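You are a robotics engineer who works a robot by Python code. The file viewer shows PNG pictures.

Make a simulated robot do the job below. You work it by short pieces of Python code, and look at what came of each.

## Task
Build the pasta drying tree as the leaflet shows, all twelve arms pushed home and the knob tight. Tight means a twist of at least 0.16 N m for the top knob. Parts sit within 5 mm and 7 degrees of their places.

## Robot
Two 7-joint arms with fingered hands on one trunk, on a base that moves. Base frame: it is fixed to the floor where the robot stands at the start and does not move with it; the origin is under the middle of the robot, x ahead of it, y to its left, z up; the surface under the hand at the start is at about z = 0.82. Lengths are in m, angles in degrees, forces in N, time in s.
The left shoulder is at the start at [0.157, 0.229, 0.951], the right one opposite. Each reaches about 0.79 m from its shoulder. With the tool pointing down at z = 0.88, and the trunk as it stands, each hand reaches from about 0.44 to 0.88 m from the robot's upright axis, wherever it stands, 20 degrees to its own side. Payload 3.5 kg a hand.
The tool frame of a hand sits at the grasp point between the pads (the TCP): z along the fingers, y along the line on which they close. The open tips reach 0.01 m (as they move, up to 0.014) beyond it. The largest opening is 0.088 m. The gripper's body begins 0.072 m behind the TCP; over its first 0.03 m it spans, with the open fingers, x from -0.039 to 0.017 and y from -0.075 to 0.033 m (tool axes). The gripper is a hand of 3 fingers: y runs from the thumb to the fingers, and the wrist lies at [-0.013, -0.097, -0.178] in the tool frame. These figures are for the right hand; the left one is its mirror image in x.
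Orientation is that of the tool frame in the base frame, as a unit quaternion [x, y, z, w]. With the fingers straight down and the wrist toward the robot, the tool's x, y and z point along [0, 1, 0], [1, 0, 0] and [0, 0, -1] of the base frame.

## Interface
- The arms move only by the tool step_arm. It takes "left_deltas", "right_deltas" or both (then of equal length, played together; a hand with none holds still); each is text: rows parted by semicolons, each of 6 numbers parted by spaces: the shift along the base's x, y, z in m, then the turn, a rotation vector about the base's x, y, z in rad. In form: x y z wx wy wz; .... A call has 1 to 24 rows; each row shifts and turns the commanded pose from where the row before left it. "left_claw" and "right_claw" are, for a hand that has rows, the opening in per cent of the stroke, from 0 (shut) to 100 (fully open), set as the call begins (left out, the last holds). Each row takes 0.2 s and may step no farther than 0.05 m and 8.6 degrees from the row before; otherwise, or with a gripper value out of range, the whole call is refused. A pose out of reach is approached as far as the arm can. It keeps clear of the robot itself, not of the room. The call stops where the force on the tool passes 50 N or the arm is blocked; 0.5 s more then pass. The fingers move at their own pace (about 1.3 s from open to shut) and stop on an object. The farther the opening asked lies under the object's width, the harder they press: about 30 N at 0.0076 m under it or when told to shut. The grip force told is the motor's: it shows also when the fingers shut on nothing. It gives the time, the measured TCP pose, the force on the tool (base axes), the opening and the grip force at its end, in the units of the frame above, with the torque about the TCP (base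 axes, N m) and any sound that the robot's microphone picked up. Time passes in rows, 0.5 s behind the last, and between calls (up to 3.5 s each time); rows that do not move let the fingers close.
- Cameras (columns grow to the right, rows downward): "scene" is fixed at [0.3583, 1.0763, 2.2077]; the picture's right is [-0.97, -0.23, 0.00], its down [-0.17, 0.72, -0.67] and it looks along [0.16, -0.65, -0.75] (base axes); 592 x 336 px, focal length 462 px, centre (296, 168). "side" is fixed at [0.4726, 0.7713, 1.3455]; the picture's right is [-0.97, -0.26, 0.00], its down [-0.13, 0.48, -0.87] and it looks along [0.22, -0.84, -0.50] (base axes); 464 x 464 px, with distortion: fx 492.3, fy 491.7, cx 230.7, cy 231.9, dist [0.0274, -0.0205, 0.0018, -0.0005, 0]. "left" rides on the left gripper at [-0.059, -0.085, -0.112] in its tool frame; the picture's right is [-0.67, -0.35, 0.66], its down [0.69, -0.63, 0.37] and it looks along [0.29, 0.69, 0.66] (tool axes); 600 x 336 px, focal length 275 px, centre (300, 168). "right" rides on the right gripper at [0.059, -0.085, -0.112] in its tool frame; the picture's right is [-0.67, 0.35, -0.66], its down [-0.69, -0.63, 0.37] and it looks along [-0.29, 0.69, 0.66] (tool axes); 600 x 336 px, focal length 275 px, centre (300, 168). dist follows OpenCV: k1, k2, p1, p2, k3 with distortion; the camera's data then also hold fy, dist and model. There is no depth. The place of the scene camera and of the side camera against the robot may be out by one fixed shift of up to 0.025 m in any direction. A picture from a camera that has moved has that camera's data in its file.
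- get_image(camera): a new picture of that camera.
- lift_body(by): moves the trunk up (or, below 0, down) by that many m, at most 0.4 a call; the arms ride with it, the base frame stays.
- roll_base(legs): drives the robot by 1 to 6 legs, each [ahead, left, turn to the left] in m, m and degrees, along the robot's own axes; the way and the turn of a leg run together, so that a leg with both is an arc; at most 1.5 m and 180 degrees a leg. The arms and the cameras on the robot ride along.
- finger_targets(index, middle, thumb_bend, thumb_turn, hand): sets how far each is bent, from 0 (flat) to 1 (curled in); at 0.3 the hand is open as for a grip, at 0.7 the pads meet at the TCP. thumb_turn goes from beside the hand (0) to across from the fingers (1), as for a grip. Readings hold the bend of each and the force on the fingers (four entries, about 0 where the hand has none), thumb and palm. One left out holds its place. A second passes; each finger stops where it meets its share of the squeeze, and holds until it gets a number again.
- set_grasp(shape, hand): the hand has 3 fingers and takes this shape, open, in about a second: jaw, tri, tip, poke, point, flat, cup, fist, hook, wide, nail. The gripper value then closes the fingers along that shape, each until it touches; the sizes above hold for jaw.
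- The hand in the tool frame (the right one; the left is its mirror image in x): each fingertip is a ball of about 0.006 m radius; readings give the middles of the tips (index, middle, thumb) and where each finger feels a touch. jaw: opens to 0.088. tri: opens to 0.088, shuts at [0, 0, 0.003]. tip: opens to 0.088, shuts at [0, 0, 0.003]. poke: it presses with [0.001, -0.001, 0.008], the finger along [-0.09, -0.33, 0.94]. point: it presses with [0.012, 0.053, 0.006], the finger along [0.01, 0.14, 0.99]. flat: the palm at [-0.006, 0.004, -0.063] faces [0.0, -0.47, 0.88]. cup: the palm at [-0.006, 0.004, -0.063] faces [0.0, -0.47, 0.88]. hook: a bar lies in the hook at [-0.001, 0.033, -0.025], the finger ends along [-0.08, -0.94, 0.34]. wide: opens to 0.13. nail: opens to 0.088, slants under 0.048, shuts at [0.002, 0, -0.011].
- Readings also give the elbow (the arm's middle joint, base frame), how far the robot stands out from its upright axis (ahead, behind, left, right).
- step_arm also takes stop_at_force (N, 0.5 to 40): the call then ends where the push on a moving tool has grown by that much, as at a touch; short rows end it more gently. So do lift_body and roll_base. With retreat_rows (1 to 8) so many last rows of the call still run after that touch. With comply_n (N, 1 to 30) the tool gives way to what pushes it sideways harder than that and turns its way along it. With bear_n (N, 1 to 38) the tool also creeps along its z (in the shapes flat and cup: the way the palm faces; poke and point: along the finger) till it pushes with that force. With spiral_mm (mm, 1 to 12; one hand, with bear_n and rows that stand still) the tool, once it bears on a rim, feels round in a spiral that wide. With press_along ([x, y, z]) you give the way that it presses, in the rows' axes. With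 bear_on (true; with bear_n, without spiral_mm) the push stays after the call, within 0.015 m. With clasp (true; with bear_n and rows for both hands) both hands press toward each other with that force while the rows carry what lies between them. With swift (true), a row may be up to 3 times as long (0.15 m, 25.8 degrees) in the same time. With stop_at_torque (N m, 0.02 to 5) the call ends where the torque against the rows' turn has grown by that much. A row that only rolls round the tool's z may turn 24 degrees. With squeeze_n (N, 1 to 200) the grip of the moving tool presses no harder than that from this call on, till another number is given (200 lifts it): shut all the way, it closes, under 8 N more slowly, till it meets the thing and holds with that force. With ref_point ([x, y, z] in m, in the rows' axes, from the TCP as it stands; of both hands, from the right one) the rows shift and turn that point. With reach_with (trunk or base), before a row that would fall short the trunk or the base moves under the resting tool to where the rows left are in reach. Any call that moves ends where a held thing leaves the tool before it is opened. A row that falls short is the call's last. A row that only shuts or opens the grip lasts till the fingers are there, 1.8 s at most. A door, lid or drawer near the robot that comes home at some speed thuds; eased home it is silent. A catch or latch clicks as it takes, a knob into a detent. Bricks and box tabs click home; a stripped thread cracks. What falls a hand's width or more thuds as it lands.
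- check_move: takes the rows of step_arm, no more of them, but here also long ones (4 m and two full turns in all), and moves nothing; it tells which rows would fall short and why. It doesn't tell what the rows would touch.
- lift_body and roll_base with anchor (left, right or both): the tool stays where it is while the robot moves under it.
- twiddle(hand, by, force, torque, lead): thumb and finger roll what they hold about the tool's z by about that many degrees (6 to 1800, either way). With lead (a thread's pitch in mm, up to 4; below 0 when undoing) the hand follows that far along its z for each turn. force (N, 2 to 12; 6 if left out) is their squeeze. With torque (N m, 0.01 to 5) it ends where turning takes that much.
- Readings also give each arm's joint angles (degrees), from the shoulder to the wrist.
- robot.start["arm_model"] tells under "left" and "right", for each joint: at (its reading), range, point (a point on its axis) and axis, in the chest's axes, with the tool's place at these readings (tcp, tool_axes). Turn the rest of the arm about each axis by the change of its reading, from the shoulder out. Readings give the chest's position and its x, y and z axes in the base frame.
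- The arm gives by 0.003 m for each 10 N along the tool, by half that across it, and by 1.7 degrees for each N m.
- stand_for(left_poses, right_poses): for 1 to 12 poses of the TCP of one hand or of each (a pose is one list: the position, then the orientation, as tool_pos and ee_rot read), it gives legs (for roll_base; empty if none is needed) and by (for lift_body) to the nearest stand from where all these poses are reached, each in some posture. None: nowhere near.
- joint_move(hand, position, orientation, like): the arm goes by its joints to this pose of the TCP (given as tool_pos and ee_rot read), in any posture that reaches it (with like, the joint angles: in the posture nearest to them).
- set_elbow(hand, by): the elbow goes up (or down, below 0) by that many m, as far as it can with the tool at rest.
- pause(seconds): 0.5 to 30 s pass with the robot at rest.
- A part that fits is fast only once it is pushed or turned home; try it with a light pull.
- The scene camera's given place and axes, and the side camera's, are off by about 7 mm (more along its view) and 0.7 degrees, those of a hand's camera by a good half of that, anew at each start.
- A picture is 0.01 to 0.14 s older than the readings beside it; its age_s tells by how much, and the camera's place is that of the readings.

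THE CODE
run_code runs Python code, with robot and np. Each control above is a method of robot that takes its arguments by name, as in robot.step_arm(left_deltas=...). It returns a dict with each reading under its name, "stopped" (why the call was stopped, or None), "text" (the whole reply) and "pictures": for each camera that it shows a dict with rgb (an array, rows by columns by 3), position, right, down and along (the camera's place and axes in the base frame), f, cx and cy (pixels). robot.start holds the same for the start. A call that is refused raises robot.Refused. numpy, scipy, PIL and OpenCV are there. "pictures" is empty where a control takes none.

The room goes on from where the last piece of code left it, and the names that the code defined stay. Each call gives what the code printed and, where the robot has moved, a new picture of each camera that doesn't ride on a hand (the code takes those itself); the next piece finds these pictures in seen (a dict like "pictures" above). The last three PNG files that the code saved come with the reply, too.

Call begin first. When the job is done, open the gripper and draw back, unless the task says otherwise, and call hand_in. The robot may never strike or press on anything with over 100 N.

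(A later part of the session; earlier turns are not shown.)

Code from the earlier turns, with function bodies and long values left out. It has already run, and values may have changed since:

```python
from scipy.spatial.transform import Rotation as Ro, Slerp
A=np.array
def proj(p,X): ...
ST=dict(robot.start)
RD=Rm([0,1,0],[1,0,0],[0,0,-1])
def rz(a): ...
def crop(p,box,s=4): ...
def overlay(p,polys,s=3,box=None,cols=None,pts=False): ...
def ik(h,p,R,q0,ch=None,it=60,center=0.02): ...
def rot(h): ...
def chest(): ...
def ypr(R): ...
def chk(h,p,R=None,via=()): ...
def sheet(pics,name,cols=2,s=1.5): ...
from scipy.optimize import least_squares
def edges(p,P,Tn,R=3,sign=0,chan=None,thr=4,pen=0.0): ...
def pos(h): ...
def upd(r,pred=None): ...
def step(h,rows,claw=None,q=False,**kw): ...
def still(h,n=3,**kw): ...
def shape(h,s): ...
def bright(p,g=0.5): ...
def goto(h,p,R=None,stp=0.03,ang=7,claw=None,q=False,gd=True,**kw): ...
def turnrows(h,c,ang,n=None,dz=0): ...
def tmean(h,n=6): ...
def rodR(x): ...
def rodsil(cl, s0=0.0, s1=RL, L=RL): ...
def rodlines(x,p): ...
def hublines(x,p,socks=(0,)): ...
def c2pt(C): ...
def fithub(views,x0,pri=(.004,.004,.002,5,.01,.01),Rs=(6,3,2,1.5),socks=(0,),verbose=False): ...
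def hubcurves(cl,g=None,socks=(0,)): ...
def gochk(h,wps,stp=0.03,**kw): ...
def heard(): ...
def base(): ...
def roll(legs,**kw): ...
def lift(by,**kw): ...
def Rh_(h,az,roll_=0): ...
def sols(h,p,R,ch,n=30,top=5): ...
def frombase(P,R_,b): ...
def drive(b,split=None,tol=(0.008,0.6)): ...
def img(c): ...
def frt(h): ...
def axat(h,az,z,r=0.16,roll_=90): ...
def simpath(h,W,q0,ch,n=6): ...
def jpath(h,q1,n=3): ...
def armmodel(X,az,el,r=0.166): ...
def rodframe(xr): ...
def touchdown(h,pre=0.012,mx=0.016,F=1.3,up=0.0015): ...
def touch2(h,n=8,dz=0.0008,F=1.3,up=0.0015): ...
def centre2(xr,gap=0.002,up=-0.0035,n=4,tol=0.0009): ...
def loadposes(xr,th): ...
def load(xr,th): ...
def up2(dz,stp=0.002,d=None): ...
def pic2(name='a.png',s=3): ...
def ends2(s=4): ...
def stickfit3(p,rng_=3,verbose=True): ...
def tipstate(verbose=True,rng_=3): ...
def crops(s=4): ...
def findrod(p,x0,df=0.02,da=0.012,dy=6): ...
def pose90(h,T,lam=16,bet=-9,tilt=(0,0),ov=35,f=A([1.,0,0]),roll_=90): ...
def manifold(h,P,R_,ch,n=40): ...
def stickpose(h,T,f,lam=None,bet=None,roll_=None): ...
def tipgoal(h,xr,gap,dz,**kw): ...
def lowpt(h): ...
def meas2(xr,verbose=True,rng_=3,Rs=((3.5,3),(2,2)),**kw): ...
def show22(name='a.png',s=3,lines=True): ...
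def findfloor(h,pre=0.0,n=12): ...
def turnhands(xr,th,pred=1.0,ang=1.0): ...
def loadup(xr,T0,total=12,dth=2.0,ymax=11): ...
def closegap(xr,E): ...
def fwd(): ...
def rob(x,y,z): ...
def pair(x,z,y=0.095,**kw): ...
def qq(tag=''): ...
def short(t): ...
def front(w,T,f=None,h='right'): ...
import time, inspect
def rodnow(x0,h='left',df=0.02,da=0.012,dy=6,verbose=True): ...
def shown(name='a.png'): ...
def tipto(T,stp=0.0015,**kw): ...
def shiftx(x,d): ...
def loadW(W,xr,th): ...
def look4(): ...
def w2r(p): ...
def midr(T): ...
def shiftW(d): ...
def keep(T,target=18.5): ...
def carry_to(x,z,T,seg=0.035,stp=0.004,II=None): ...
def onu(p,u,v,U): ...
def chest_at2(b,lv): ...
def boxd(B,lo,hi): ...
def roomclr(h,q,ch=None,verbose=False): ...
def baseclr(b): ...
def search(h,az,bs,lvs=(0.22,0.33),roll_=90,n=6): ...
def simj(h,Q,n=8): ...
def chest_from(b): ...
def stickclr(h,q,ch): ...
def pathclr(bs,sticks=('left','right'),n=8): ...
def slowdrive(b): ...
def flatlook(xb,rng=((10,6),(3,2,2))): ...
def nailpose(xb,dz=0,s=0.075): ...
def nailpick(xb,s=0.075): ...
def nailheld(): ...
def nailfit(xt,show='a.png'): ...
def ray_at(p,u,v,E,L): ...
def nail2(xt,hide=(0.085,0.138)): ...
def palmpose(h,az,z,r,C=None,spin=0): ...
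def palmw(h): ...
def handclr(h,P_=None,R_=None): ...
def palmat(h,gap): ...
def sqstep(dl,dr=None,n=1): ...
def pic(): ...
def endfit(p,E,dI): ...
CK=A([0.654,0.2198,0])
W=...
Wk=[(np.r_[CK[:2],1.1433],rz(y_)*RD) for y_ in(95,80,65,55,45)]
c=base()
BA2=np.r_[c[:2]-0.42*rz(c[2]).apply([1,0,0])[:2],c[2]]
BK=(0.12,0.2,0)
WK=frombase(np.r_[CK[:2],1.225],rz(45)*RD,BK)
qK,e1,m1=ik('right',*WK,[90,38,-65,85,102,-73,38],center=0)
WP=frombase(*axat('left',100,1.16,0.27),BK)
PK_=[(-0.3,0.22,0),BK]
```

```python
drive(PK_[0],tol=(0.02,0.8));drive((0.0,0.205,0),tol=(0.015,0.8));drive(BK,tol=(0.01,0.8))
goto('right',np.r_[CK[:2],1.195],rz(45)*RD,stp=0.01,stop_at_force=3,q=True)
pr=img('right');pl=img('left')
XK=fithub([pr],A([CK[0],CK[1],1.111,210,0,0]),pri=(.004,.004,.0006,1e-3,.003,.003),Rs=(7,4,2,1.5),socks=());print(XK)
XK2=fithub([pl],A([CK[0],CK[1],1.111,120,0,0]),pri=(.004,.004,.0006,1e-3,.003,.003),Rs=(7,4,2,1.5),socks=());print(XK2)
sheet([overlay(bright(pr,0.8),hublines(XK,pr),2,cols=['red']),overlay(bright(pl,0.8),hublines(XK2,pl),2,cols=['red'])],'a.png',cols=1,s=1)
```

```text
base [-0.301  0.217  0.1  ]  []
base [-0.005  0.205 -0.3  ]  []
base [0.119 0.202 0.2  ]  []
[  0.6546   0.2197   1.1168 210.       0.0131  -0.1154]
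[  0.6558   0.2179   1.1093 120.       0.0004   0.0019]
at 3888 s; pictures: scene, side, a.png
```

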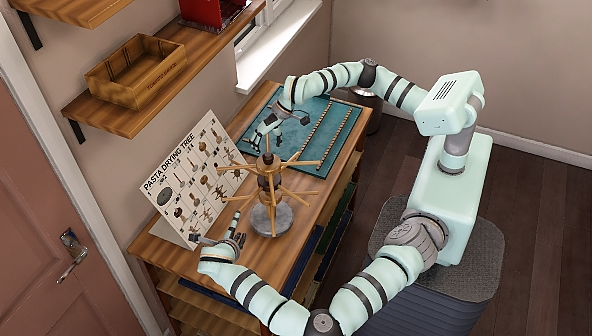

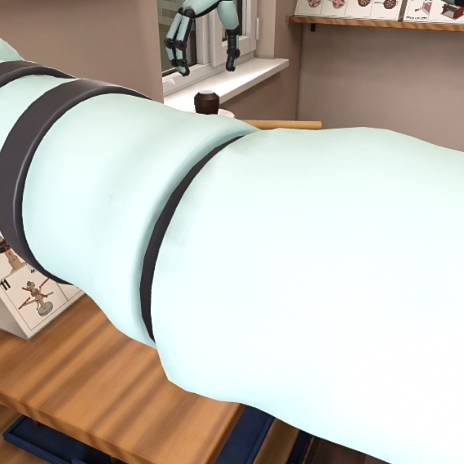

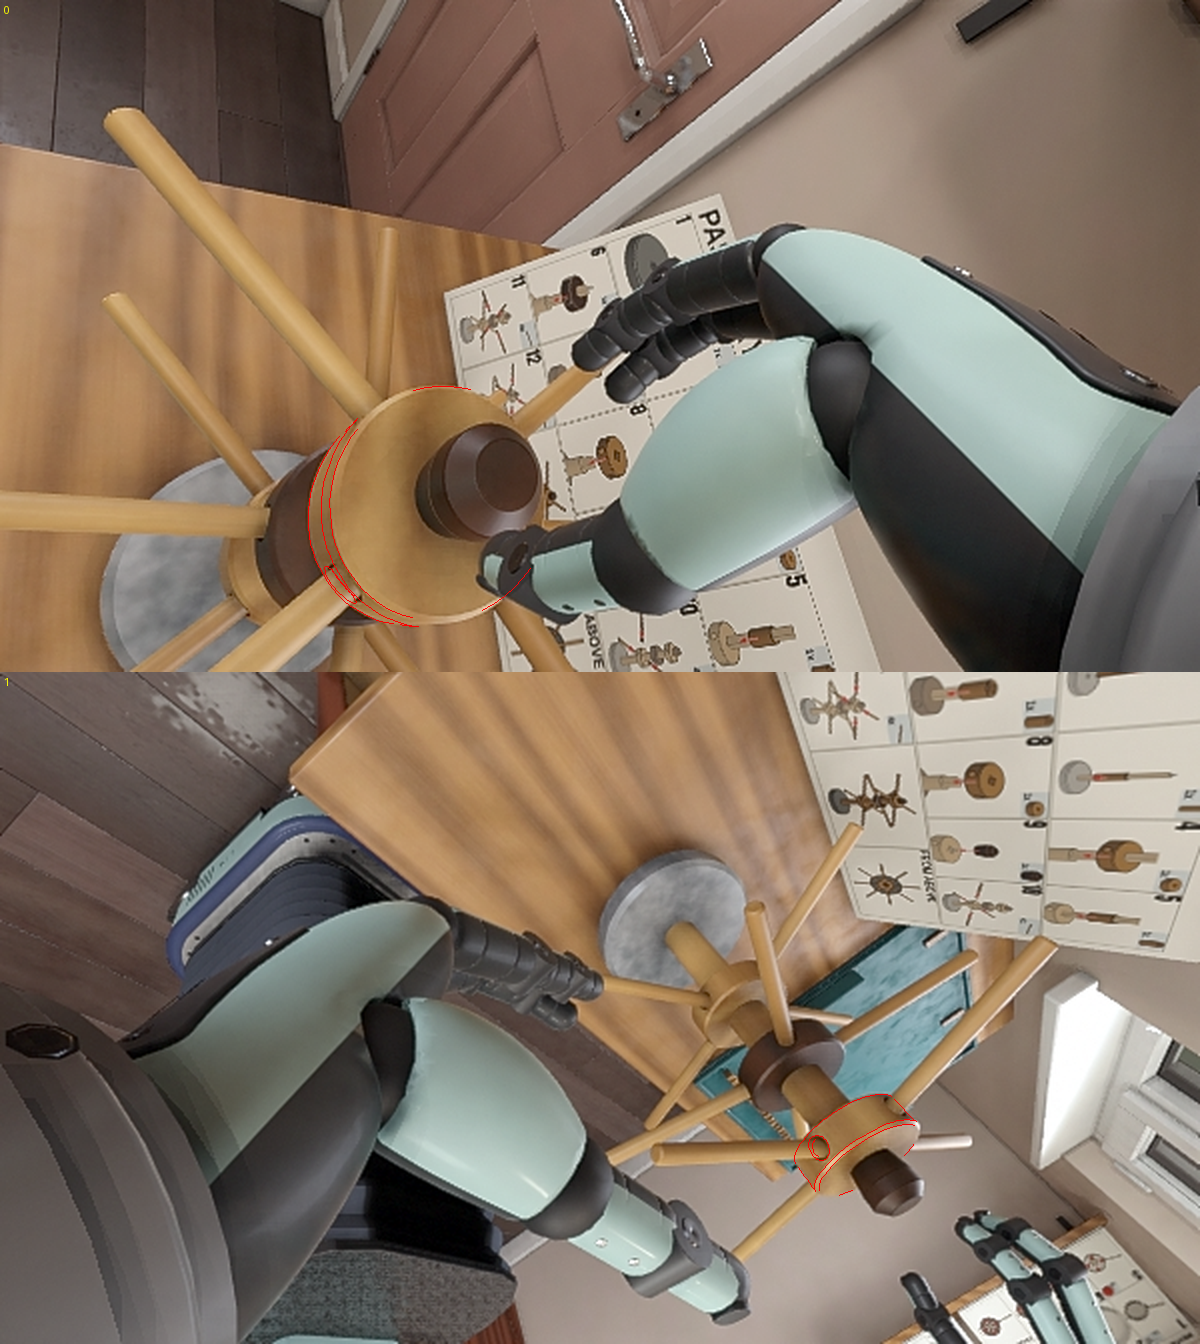

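```python
AX=A([0.6545,0.2197,1.13]);R1=rz(50)*RD;p1=np.r_[AX[:2],1.1438]+R1.apply([0.0005,0.001,0])
print(short(chk('right',p1,rz(5)*RD,via=[(p1,R1)])))
r=goto('right',p1,R1,stp=0.006,stop_at_force=2.5,q=True);print(r['stopped'])
T0_,F0_=tmean('right',5);print('free',T0_.round(3),F0_.round(1))
still('right',1,claw=0,squeeze_n=6,q=True);still('right',2,claw=0,squeeze_n=16,q=True);still('right',5,q=True);frt('right')
T_,F_=tmean('right',4);print('gripped',T_.round(3),F_.round(1))
def kpic():
    pl=img('left');c=proj(pl,[np.r_[AX[:2],1.12]])[0].astype(int);return crop(bright(pl,0.6),(c[0]-75,c[1]-70,c[0]+65,min(336,c[1]+50)),4)
KI=[kpic()];PL0=img('left')
for i in range(10):
    r=step('right',turnrows('right',AX,-3,n=2),q=True,stop_at_torque=0.15)
    T_,F_=tmean('right',4);print(ypr(rot('right'))[0],(T_-T0_).round(3),F_.round(1),ST['right_opening'],heard())
    if T_[2]-T0_[2]>0.195 or np.linalg.norm(F_[:2])>3.5: break
KI.append(kpic());frt('right');sheet(KI,'a.png',s=1)
```

```text
ok
None
free [-0.012  0.012  0.014] [-0.2 -0.1 -0.1]
  right tips [[6.5, 18.1, 3.5], [-8.0, 18.8, 3.9], [-0.1, -22.9, 2.2]] F [7.9, 8.3, 15.4] touch [[5.9, 14.9, 3.2], [-5.9, 15.4, 3.1], [0.2, -17.7, 2.2]] open 0.0264 grip 16.5 Fw [-0.2  0.4 -1. ]
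gripped [ 0.005 -0.014  0.005] [-0.1 -0.1 -0.1]
47.4 [ 0.02  -0.013  0.003] [-0.2  0.8  0.1] 0.0264 []
44.4 [ 0.043 -0.037  0.151] [0.4 0.1 0.1] 0.0257 []
41.5 [ 0.027 -0.037  0.256] [0.5 0.3 0. ] 0.0256 []
  right tips [[7.7, 17.9, 2.8], [-7.6, 19.7, 2.7], [0.0, -22.0, 1.8]] F [9.5, 7.9, 16.2] touch [[6.2, 15.1, 3.0], [-6.2, 17.0, 2.6], [1.7, -18.6, 2.8]] open 0.0256 grip 15.8 Fw [0.5 0.1 0.4]
at 3908 s; pictures: scene, side, a.png
```

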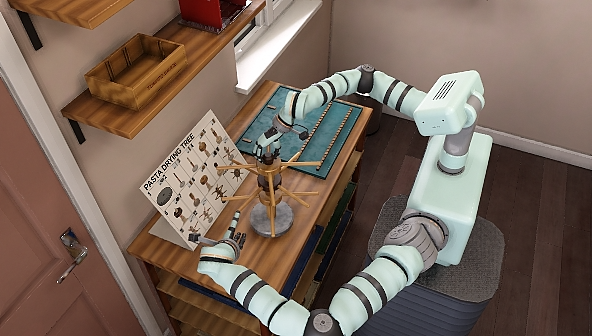

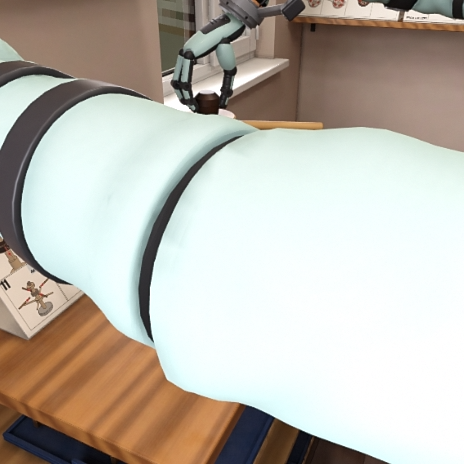

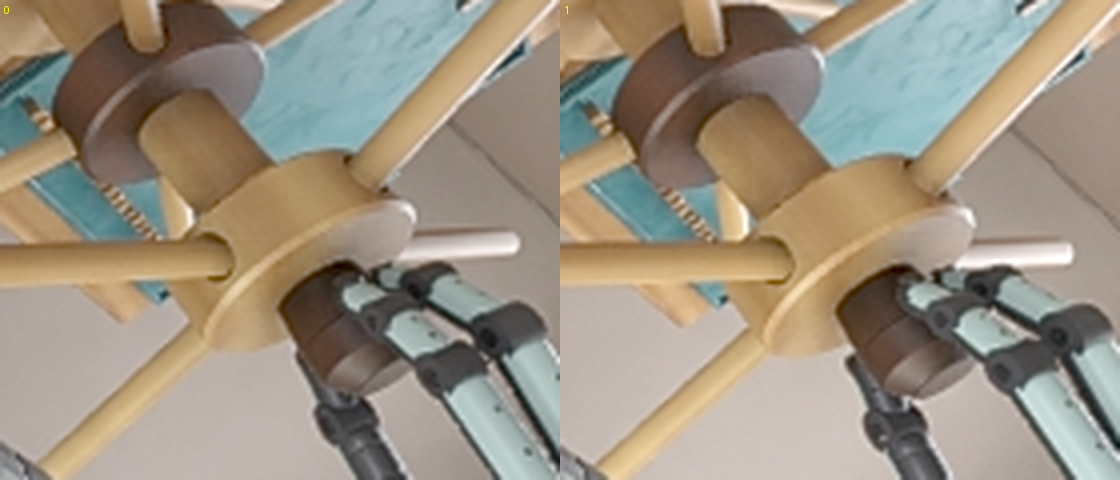

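```python
r=step('right',turnrows('right',AX,3.5,n=3)+[np.zeros(6)]*2,q=True);T_,F_=tmean('right',3);print((T_-T0_).round(3),F_.round(1))
still('right',3,claw=62,q=True);T_,F_=tmean('right',3);print((T_-T0_).round(3),F_.round(1))
goto('right',pos('right')+[0,0,0.08],stp=0.01,stop_at_force=3,q=True)
VIEWS=[img('right'),img('left')]
sheet([bright(p,0.8) for p in VIEWS],'a.png',cols=1,s=2)
```

```text
[ 0.045 -0.04   0.176] [ 0.3 -0.5 -0.1]
[ 0.009 -0.013 -0.001] [-0.2  0.4 -0.2]
at 3917 s; pictures: scene, side, a.png
```

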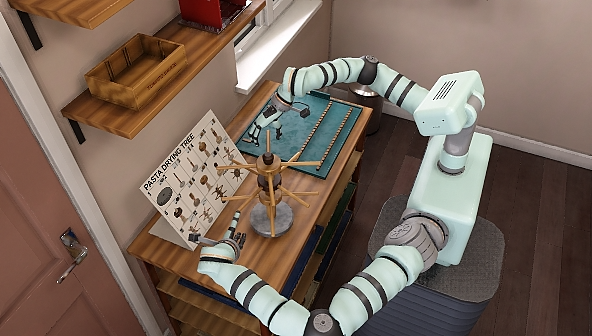

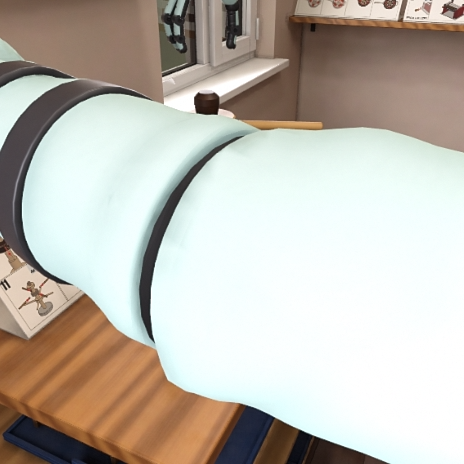

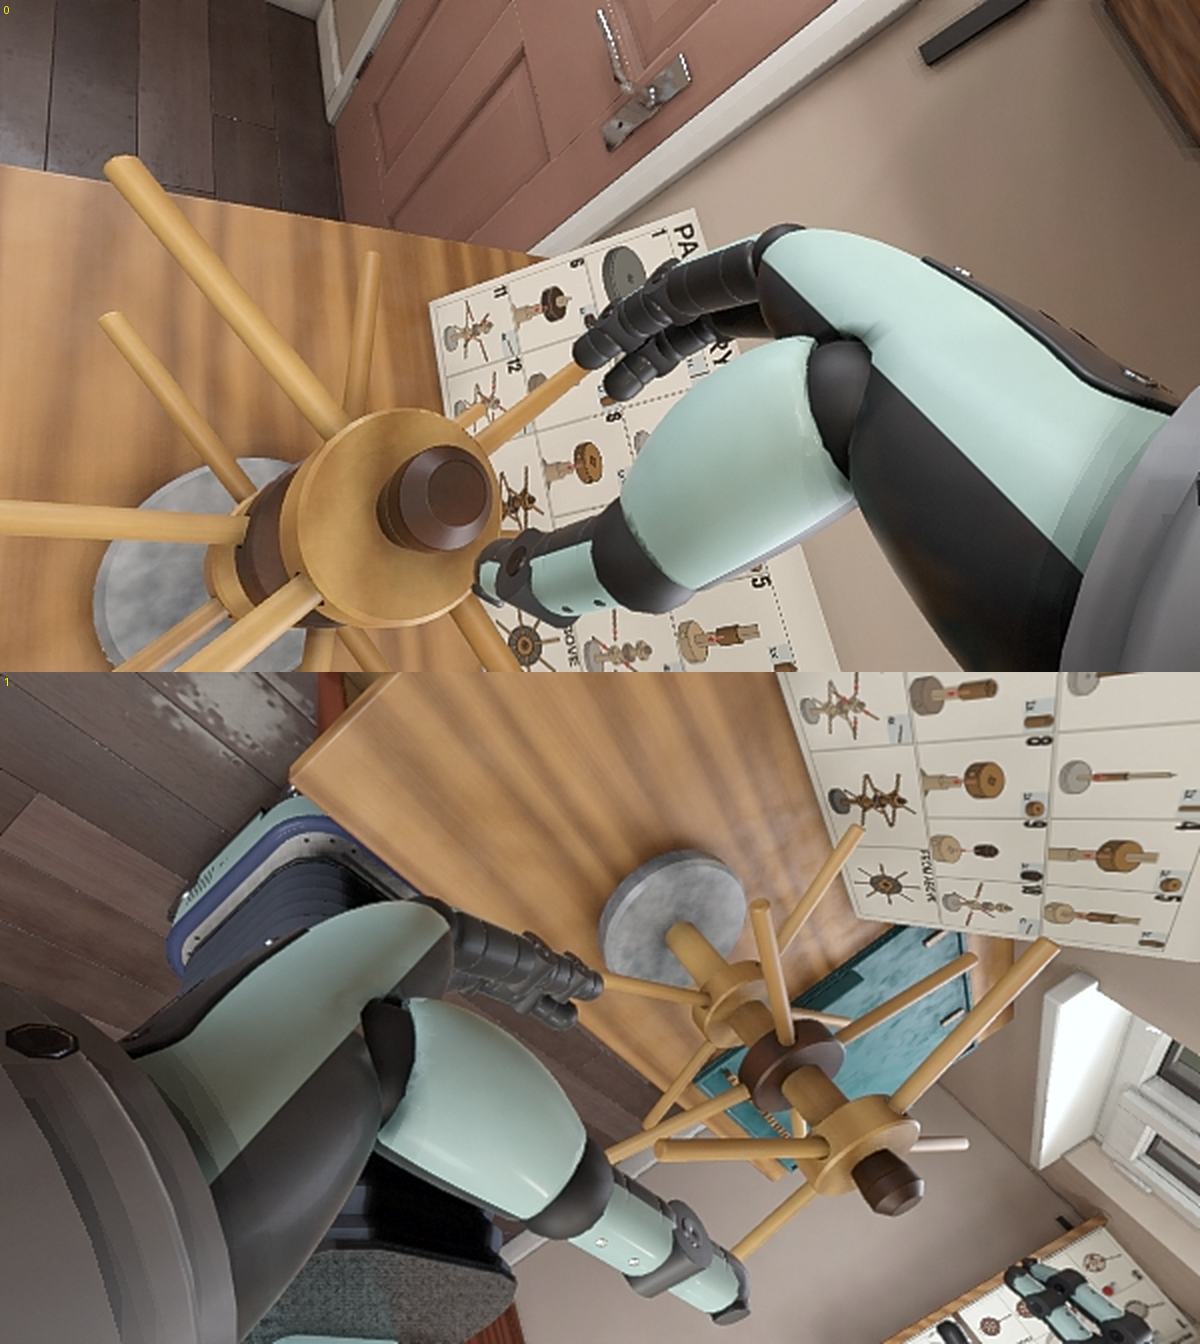

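```python
VIEWS=[img('left')]
for P_,yaw in(((0.68,0.07,1.30),45),((0.60,0.05,1.29),45),((0.58,0.17,1.29),20),((0.72,0.02,1.27),70)):
    t_=short(chk('right',A(P_),rz(yaw)*RD));print(P_,t_)
    if t_=='ok':
        goto('right',A(P_),rz(yaw)*RD,stp=0.02,q=True);upd(robot.pause(seconds=0.8));VIEWS.append(img('right'))
sheet([bright(p,0.8) for p in VIEWS],'a.png',cols=2,s=1.5)
```

```text
(0.68, 0.07, 1.3) ok
(0.6, 0.05, 1.29) ok
(0.58, 0.17, 1.29) ok
(0.72, 0.02, 1.27) ok
at 3929 s; pictures: scene, side, a.png
```

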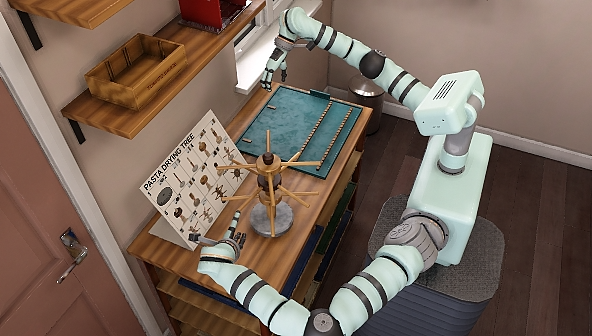

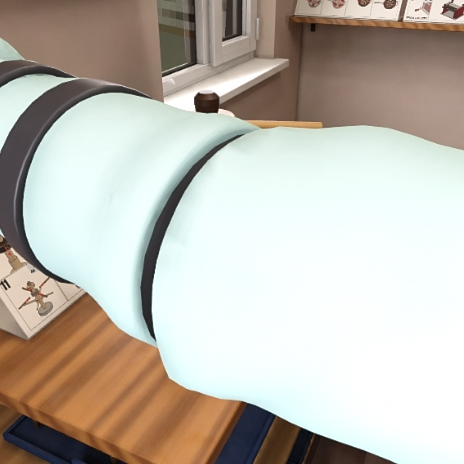

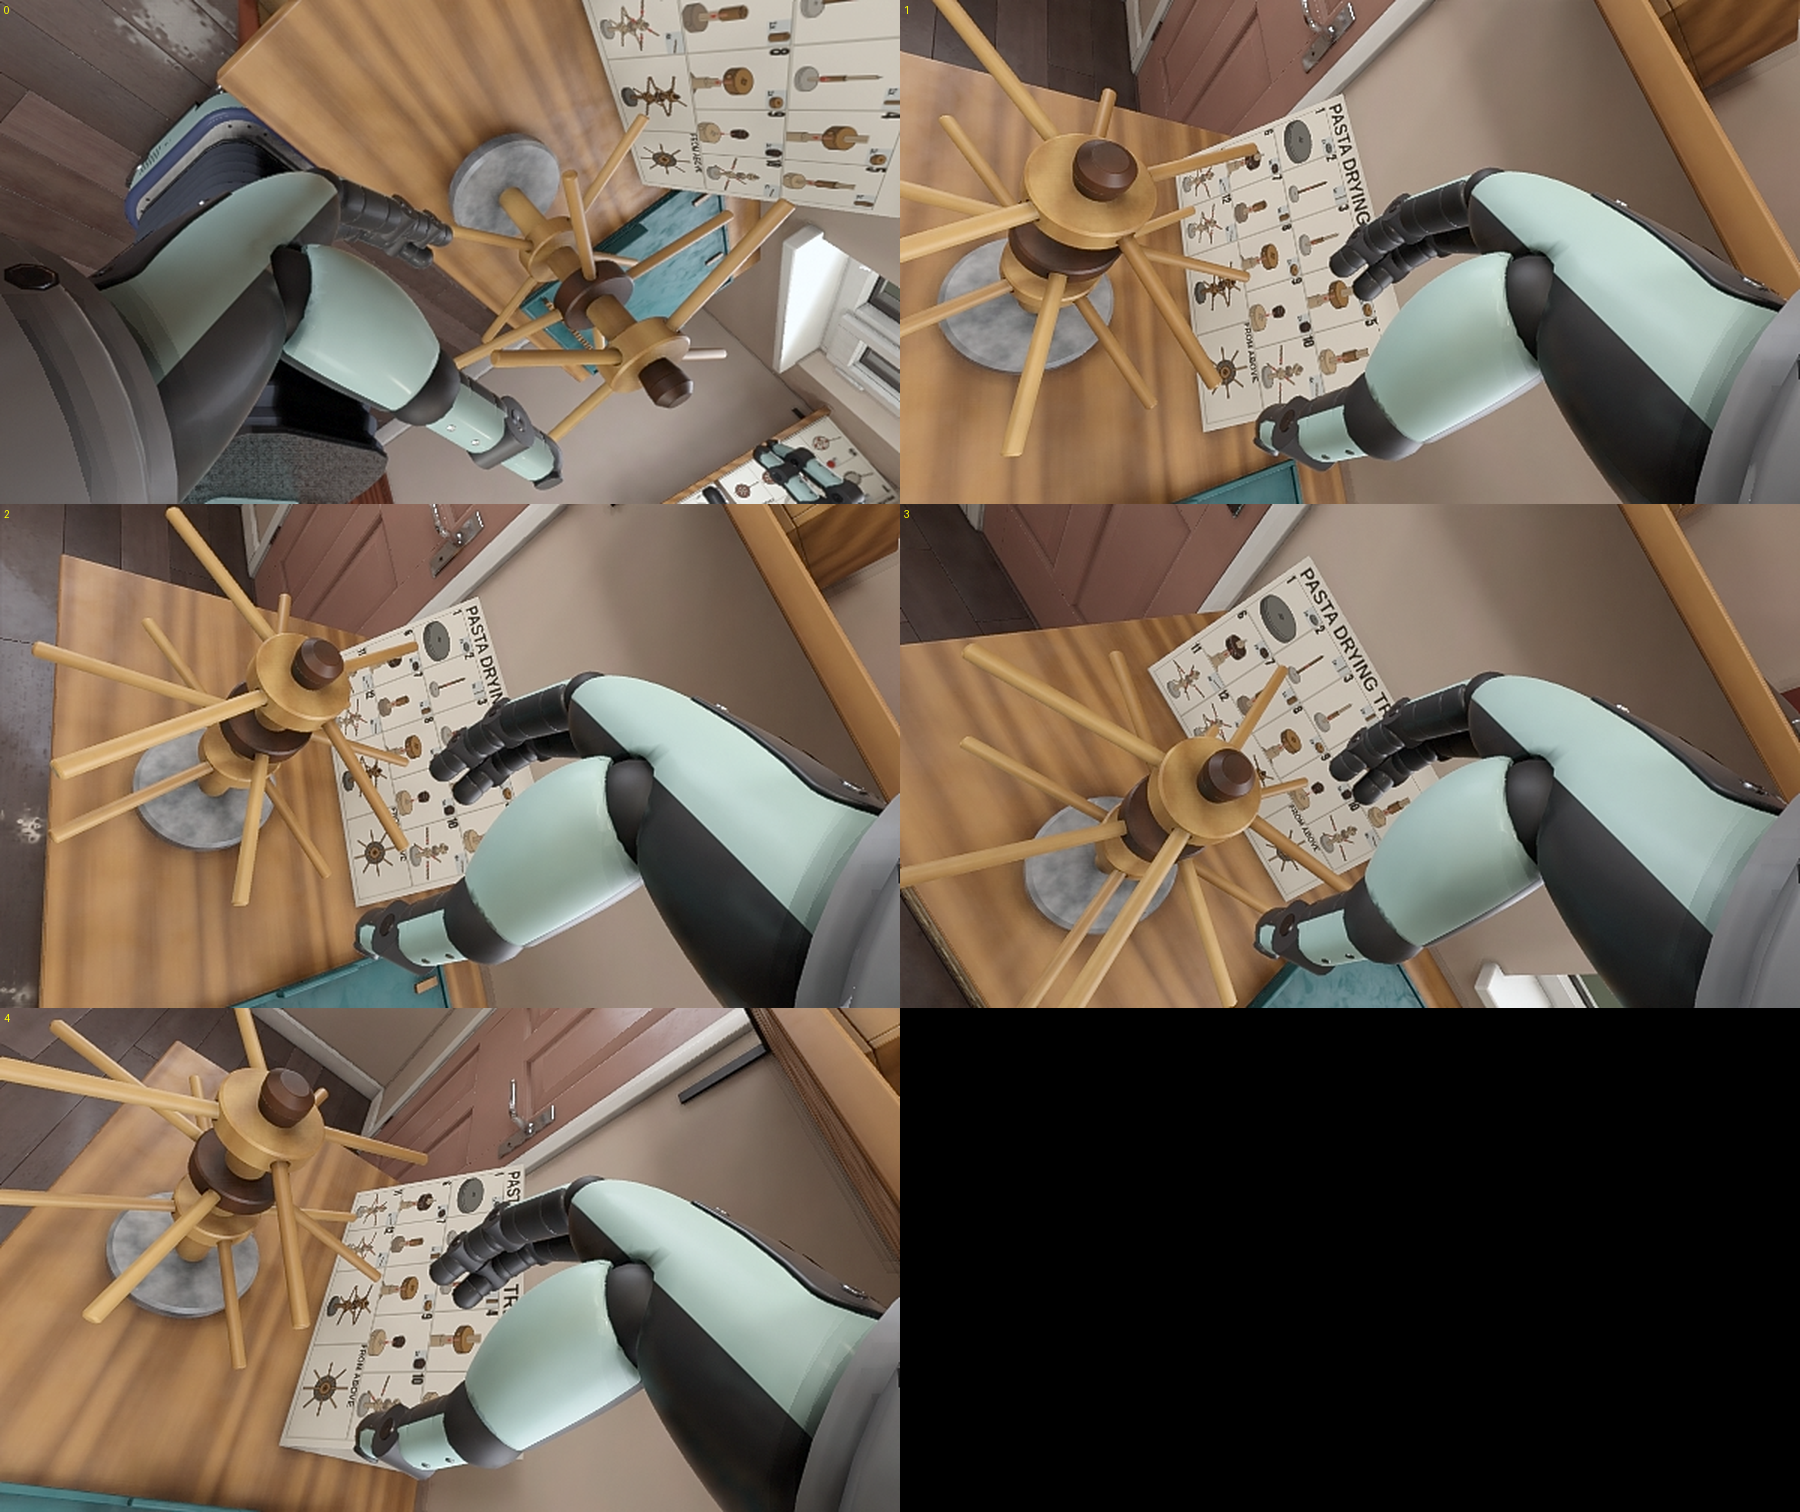

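```python
goto('right',A([0.62,0.04,1.31]),rz(45)*RD,stp=0.02,q=True)
pathclr([(-0.05,0.22,0),(-0.33,0.22,0),(-0.33,-0.2,0)],sticks=())
drive((0.0,0.21,0),tol=(0.02,1));upd(robot.pause(seconds=0.8));VIEWS+=[img('left'),img('right')]
drive((-0.15,0.21,0),tol=(0.02,1));upd(robot.pause(seconds=0.8));VIEWS+=[img('left')]
drive((-0.33,0.21,0),tol=(0.02,1));drive((-0.33,-0.2,0),tol=(0.02,1));VIEWS+=[img('side')]
sheet([bright(p,0.8) for p in VIEWS[5:8]],'a.png',cols=2,s=1.5)
```

```text
(-0.05, 0.22, 0) {'base': 0.111}
(-0.33, 0.22, 0) {}
(-0.33, -0.2, 0) {}
base [-0.     0.204  0.4  ]  []
base [-0.152  0.211 -0.1  ]  []
base [-0.337  0.211 -0.2  ]  []
base [-0.326 -0.196 -0.1  ]  []
at 3941 s; pictures: scene, side, a.png
```

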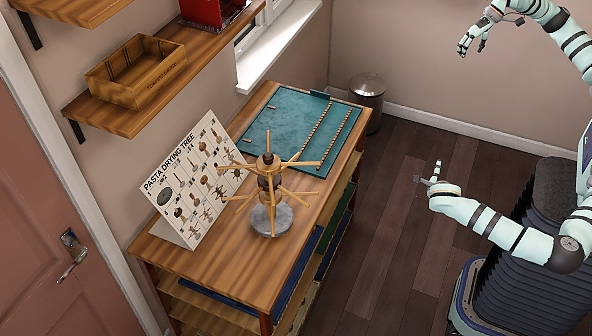

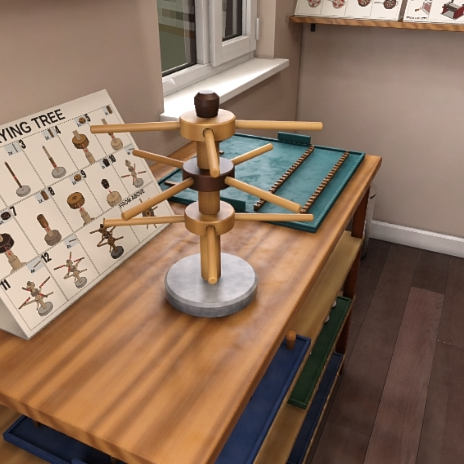

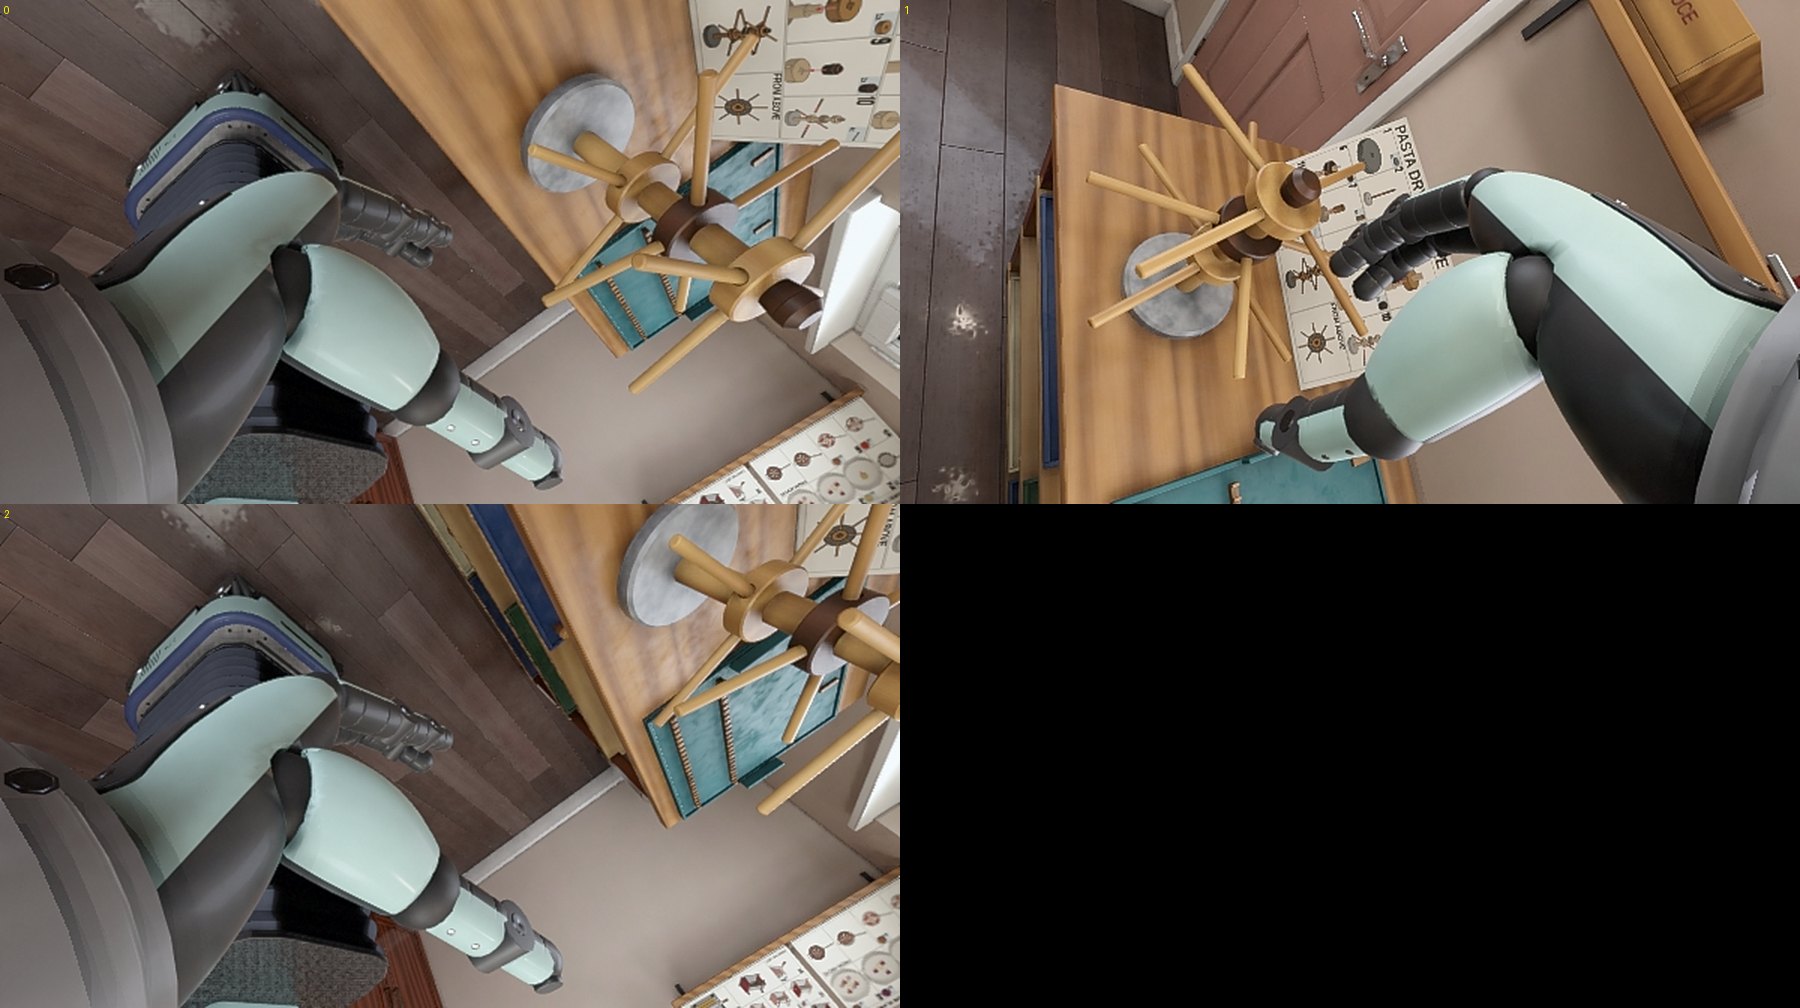

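```python
from scipy.sparse import lil_matrix
TZ=[0.9595,1.0352,1.111];AZ0=[[30,120,210,300],[75,165,255,345],[29,119,209,299]]
hub0=np.array([[0.6545,0.2205,z] for z in TZ]);arm0=np.array([[a,-2.3,0.166] for L_ in AZ0 for a in L_],float)
nV=len(VIEWS);x0=np.r_[hub0.ravel(),arm0.ravel(),np.zeros(6*nV)]
sig=np.r_[np.tile([.003,.003,.0015],3),np.tile([4,1.5,.006],12),np.tile([.004,.004,.004,.0015,.0015,.0015],nV)]
def unpack(x): return x[:9].reshape(3,3),x[9:45].reshape(12,3),x[45:].reshape(-1,6)
def camv(p,c):
    q=dict(p);Q=Ro.from_rotvec(c[:3]);q.update(position=A(p['position'])+c[3:],right=Q.apply(p['right']),down=Q.apply(p['down']),along=Q.apply(p['along']));return q
def armx(H,a,i): return armmodel(H[i//4],*a[i])
def occl(P,cam,H,a,own):
    t=np.linspace(0.004,0.33,110);D=cam-P;D/=np.linalg.norm(D,axis=1)[:,None];Q=P[:,None]+t[None,:,None]*D[:,None];o=np.zeros(len(P),bool)
    rr=np.hypot(Q[...,0]-H[1,0],Q[...,1]-H[1,1]);z=Q[...,2]
    o|=((rr<0.0195)&(z<1.168)).any(1)
    for j in range(3):
        if own!=('h',j): o|=((rr<0.0425)&(abs(z-H[j,2])<0.0155)).any(1)
    for i in range(12):
        if own==('a',i): continue
        x=armx(H,a,i);d=rodR(x).apply([1,0,0]);s=((Q-x[:3])@d).clip(0,0.127);o|=(np.linalg.norm(Q-x[:3]-s[...,None]*d,axis=2)<0.0088).any(1)
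    return o
def handfree(p,u):
    if p.get('cam')=='right': return ~(((u[:,0]>280)&(u[:,1]>108))|((u[:,0]>230)&(u[:,1]>258)))
    if p.get('cam')=='left': return ~(((u[:,0]<308)&(u[:,1]>108))|((u[:,0]<380)&(u[:,1]>262)))
    return np.ones(len(u),bool)
def observe(x,Rr):
    H,a,C=unpack(x);O=[]
    for k,p in enumerate(VIEWS):
        q=camv(p,C[k]);cam=q['position']
        for i in range(12):
            xa=armx(H,a,i);Rr_=rodR(xa);P,T=rodsil(Rr_.inv().apply(cam-xa[:3]));m=P[:,0]<0.115;P,T=P[m],T[m];Pw=xa[:3]+Rr_.apply(P)
            u,n,ok,d=edges(q,Pw,Rr_.apply(T),R=Rr,thr=2,pen=0.3);ok&=handfree(p,u)&~occl(Pw,cam,H,a,('a',i));w=np.where(P[:,0]<0.002,1.5,0.6)
            if ok.sum()>3: O.append((k,'a',i,P[ok],u[ok],n[ok],w[ok]))
        for j in range(3):
            Cv=hubcurves(cam-H[j],None,());P,T=c2pt([Cv[m] for m in(2,3,4,5,6)]);Pw=H[j]+P
            u,n,ok,d=edges(q,Pw,T,R=Rr,thr=2,pen=0.3);ok&=handfree(p,u)&~occl(Pw,cam,H,a,('h',j))
            if ok.sum()>3: O.append((k,'h',j,P[ok],u[ok],n[ok],np.full(ok.sum(),0.7)))
    return O
def resid(x,O):
    H,a,C=unpack(x);Q=[camv(p,C[k]) for k,p in enumerate(VIEWS)];XA=[armx(H,a,i) for i in range(12)];MA=[rodR(xa).as_matrix() for xa in XA];out=[]
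    for k,t,i,P,u,n,w in O:
        Pw=XA[i][:3]+P@MA[i].T if t=='a' else H[i]+P;out.append(w*((proj(Q[k],Pw)-u)*n).sum(1))
    return np.concatenate(out+[0.5*(x-x0)/sig])
x=x0.copy();t0=time.time()
for Rr in(5,4,3,2,1.5):
    O=observe(x,Rr);s=least_squares(resid,x,args=(O,),x_scale=sig,loss='soft_l1',f_scale=0.3,max_nfev=12);x=s.x;print(Rr,len(s.fun),'med %.2f'%np.median(abs(s.fun)),round(time.time()-t0))
H,a,C=unpack(x);print(H.round(4))
for i in range(12): print(i//4,'az %.1f el %.1f r %.1f'%(a[i,0],a[i,1],a[i,2]*1000),'end seen in',sum(1 for o in O if o[1]=='a' and o[2]==i and (o[3][:,0]<0.002).sum()>3))
print((C*np.r_[[57.3]*3,[1000]*3]).round(2))
def showfit(k,box,s_):
    q=camv(VIEWS[k],C[k]);return overlay(bright(q,0.8),sum([rodlines(armx(H,a,i),q) for i in range(12)],[]),s_,box=box,cols=['red'])
showfit(2,(0,0,330,300),5).save('a.png');showfit(8,(70,80,350,330),5).save('b.png')
```

```text
5 7074 med 0.24 7
4 7288 med 0.19 15
3 7301 med 0.17 21
2 7289 med 0.16 25
1.5 7209 med 0.15 29
[[0.6544 0.2198 0.958 ]
 [0.6543 0.2203 1.0344]
 [0.6543 0.2201 1.1108]]
0 az 28.9 el -2.5 r 167.2 end seen in 6
0 az 119.5 el -2.0 r 167.0 end seen in 8
0 az 208.6 el -1.6 r 165.4 end seen in 4
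0 az 298.3 el -0.4 r 166.7 end seen in 4
1 az 76.8 el -2.2 r 167.2 end seen in 8
1 az 164.8 el -2.0 r 166.1 end seen in 6
1 az 257.3 el -2.3 r 167.8 end seen in 7
1 az 347.1 el -2.4 r 167.3 end seen in 7
2 az 27.7 el -2.5 r 166.9 end seen in 6
2 az 121.2 el -2.1 r 166.5 end seen in 7
2 az 208.4 el -2.2 r 166.2 end seen in 5
2 az 296.9 el -2.0 r 167.5 end seen in 5
[[-0.01  0.01  0.19 -3.21  0.85  0.76]
 [ 0.08  0.12 -0.05  0.02 -0.36  0.53]
 [ 0.2  -0.02 -0.07 -0.94 -0.28 -0.56]
 [-0.12 -0.06 -0.13 -0.87  0.44  0.37]
 [ 0.17  0.21  0.01  1.54 -4.37  0.41]
 [ 0.12  0.21  0.01  0.34  0.04  0.93]
 [ 0.01  0.18  0.03  1.41 -0.77 -0.3 ]
 [-0.09  0.1   0.1   0.88  0.57 -0.53]
 [ 0.03  0.1  -0.06 -0.26  2.47  0.41]]
at 3941 s; pictures: a.png, b.png
```

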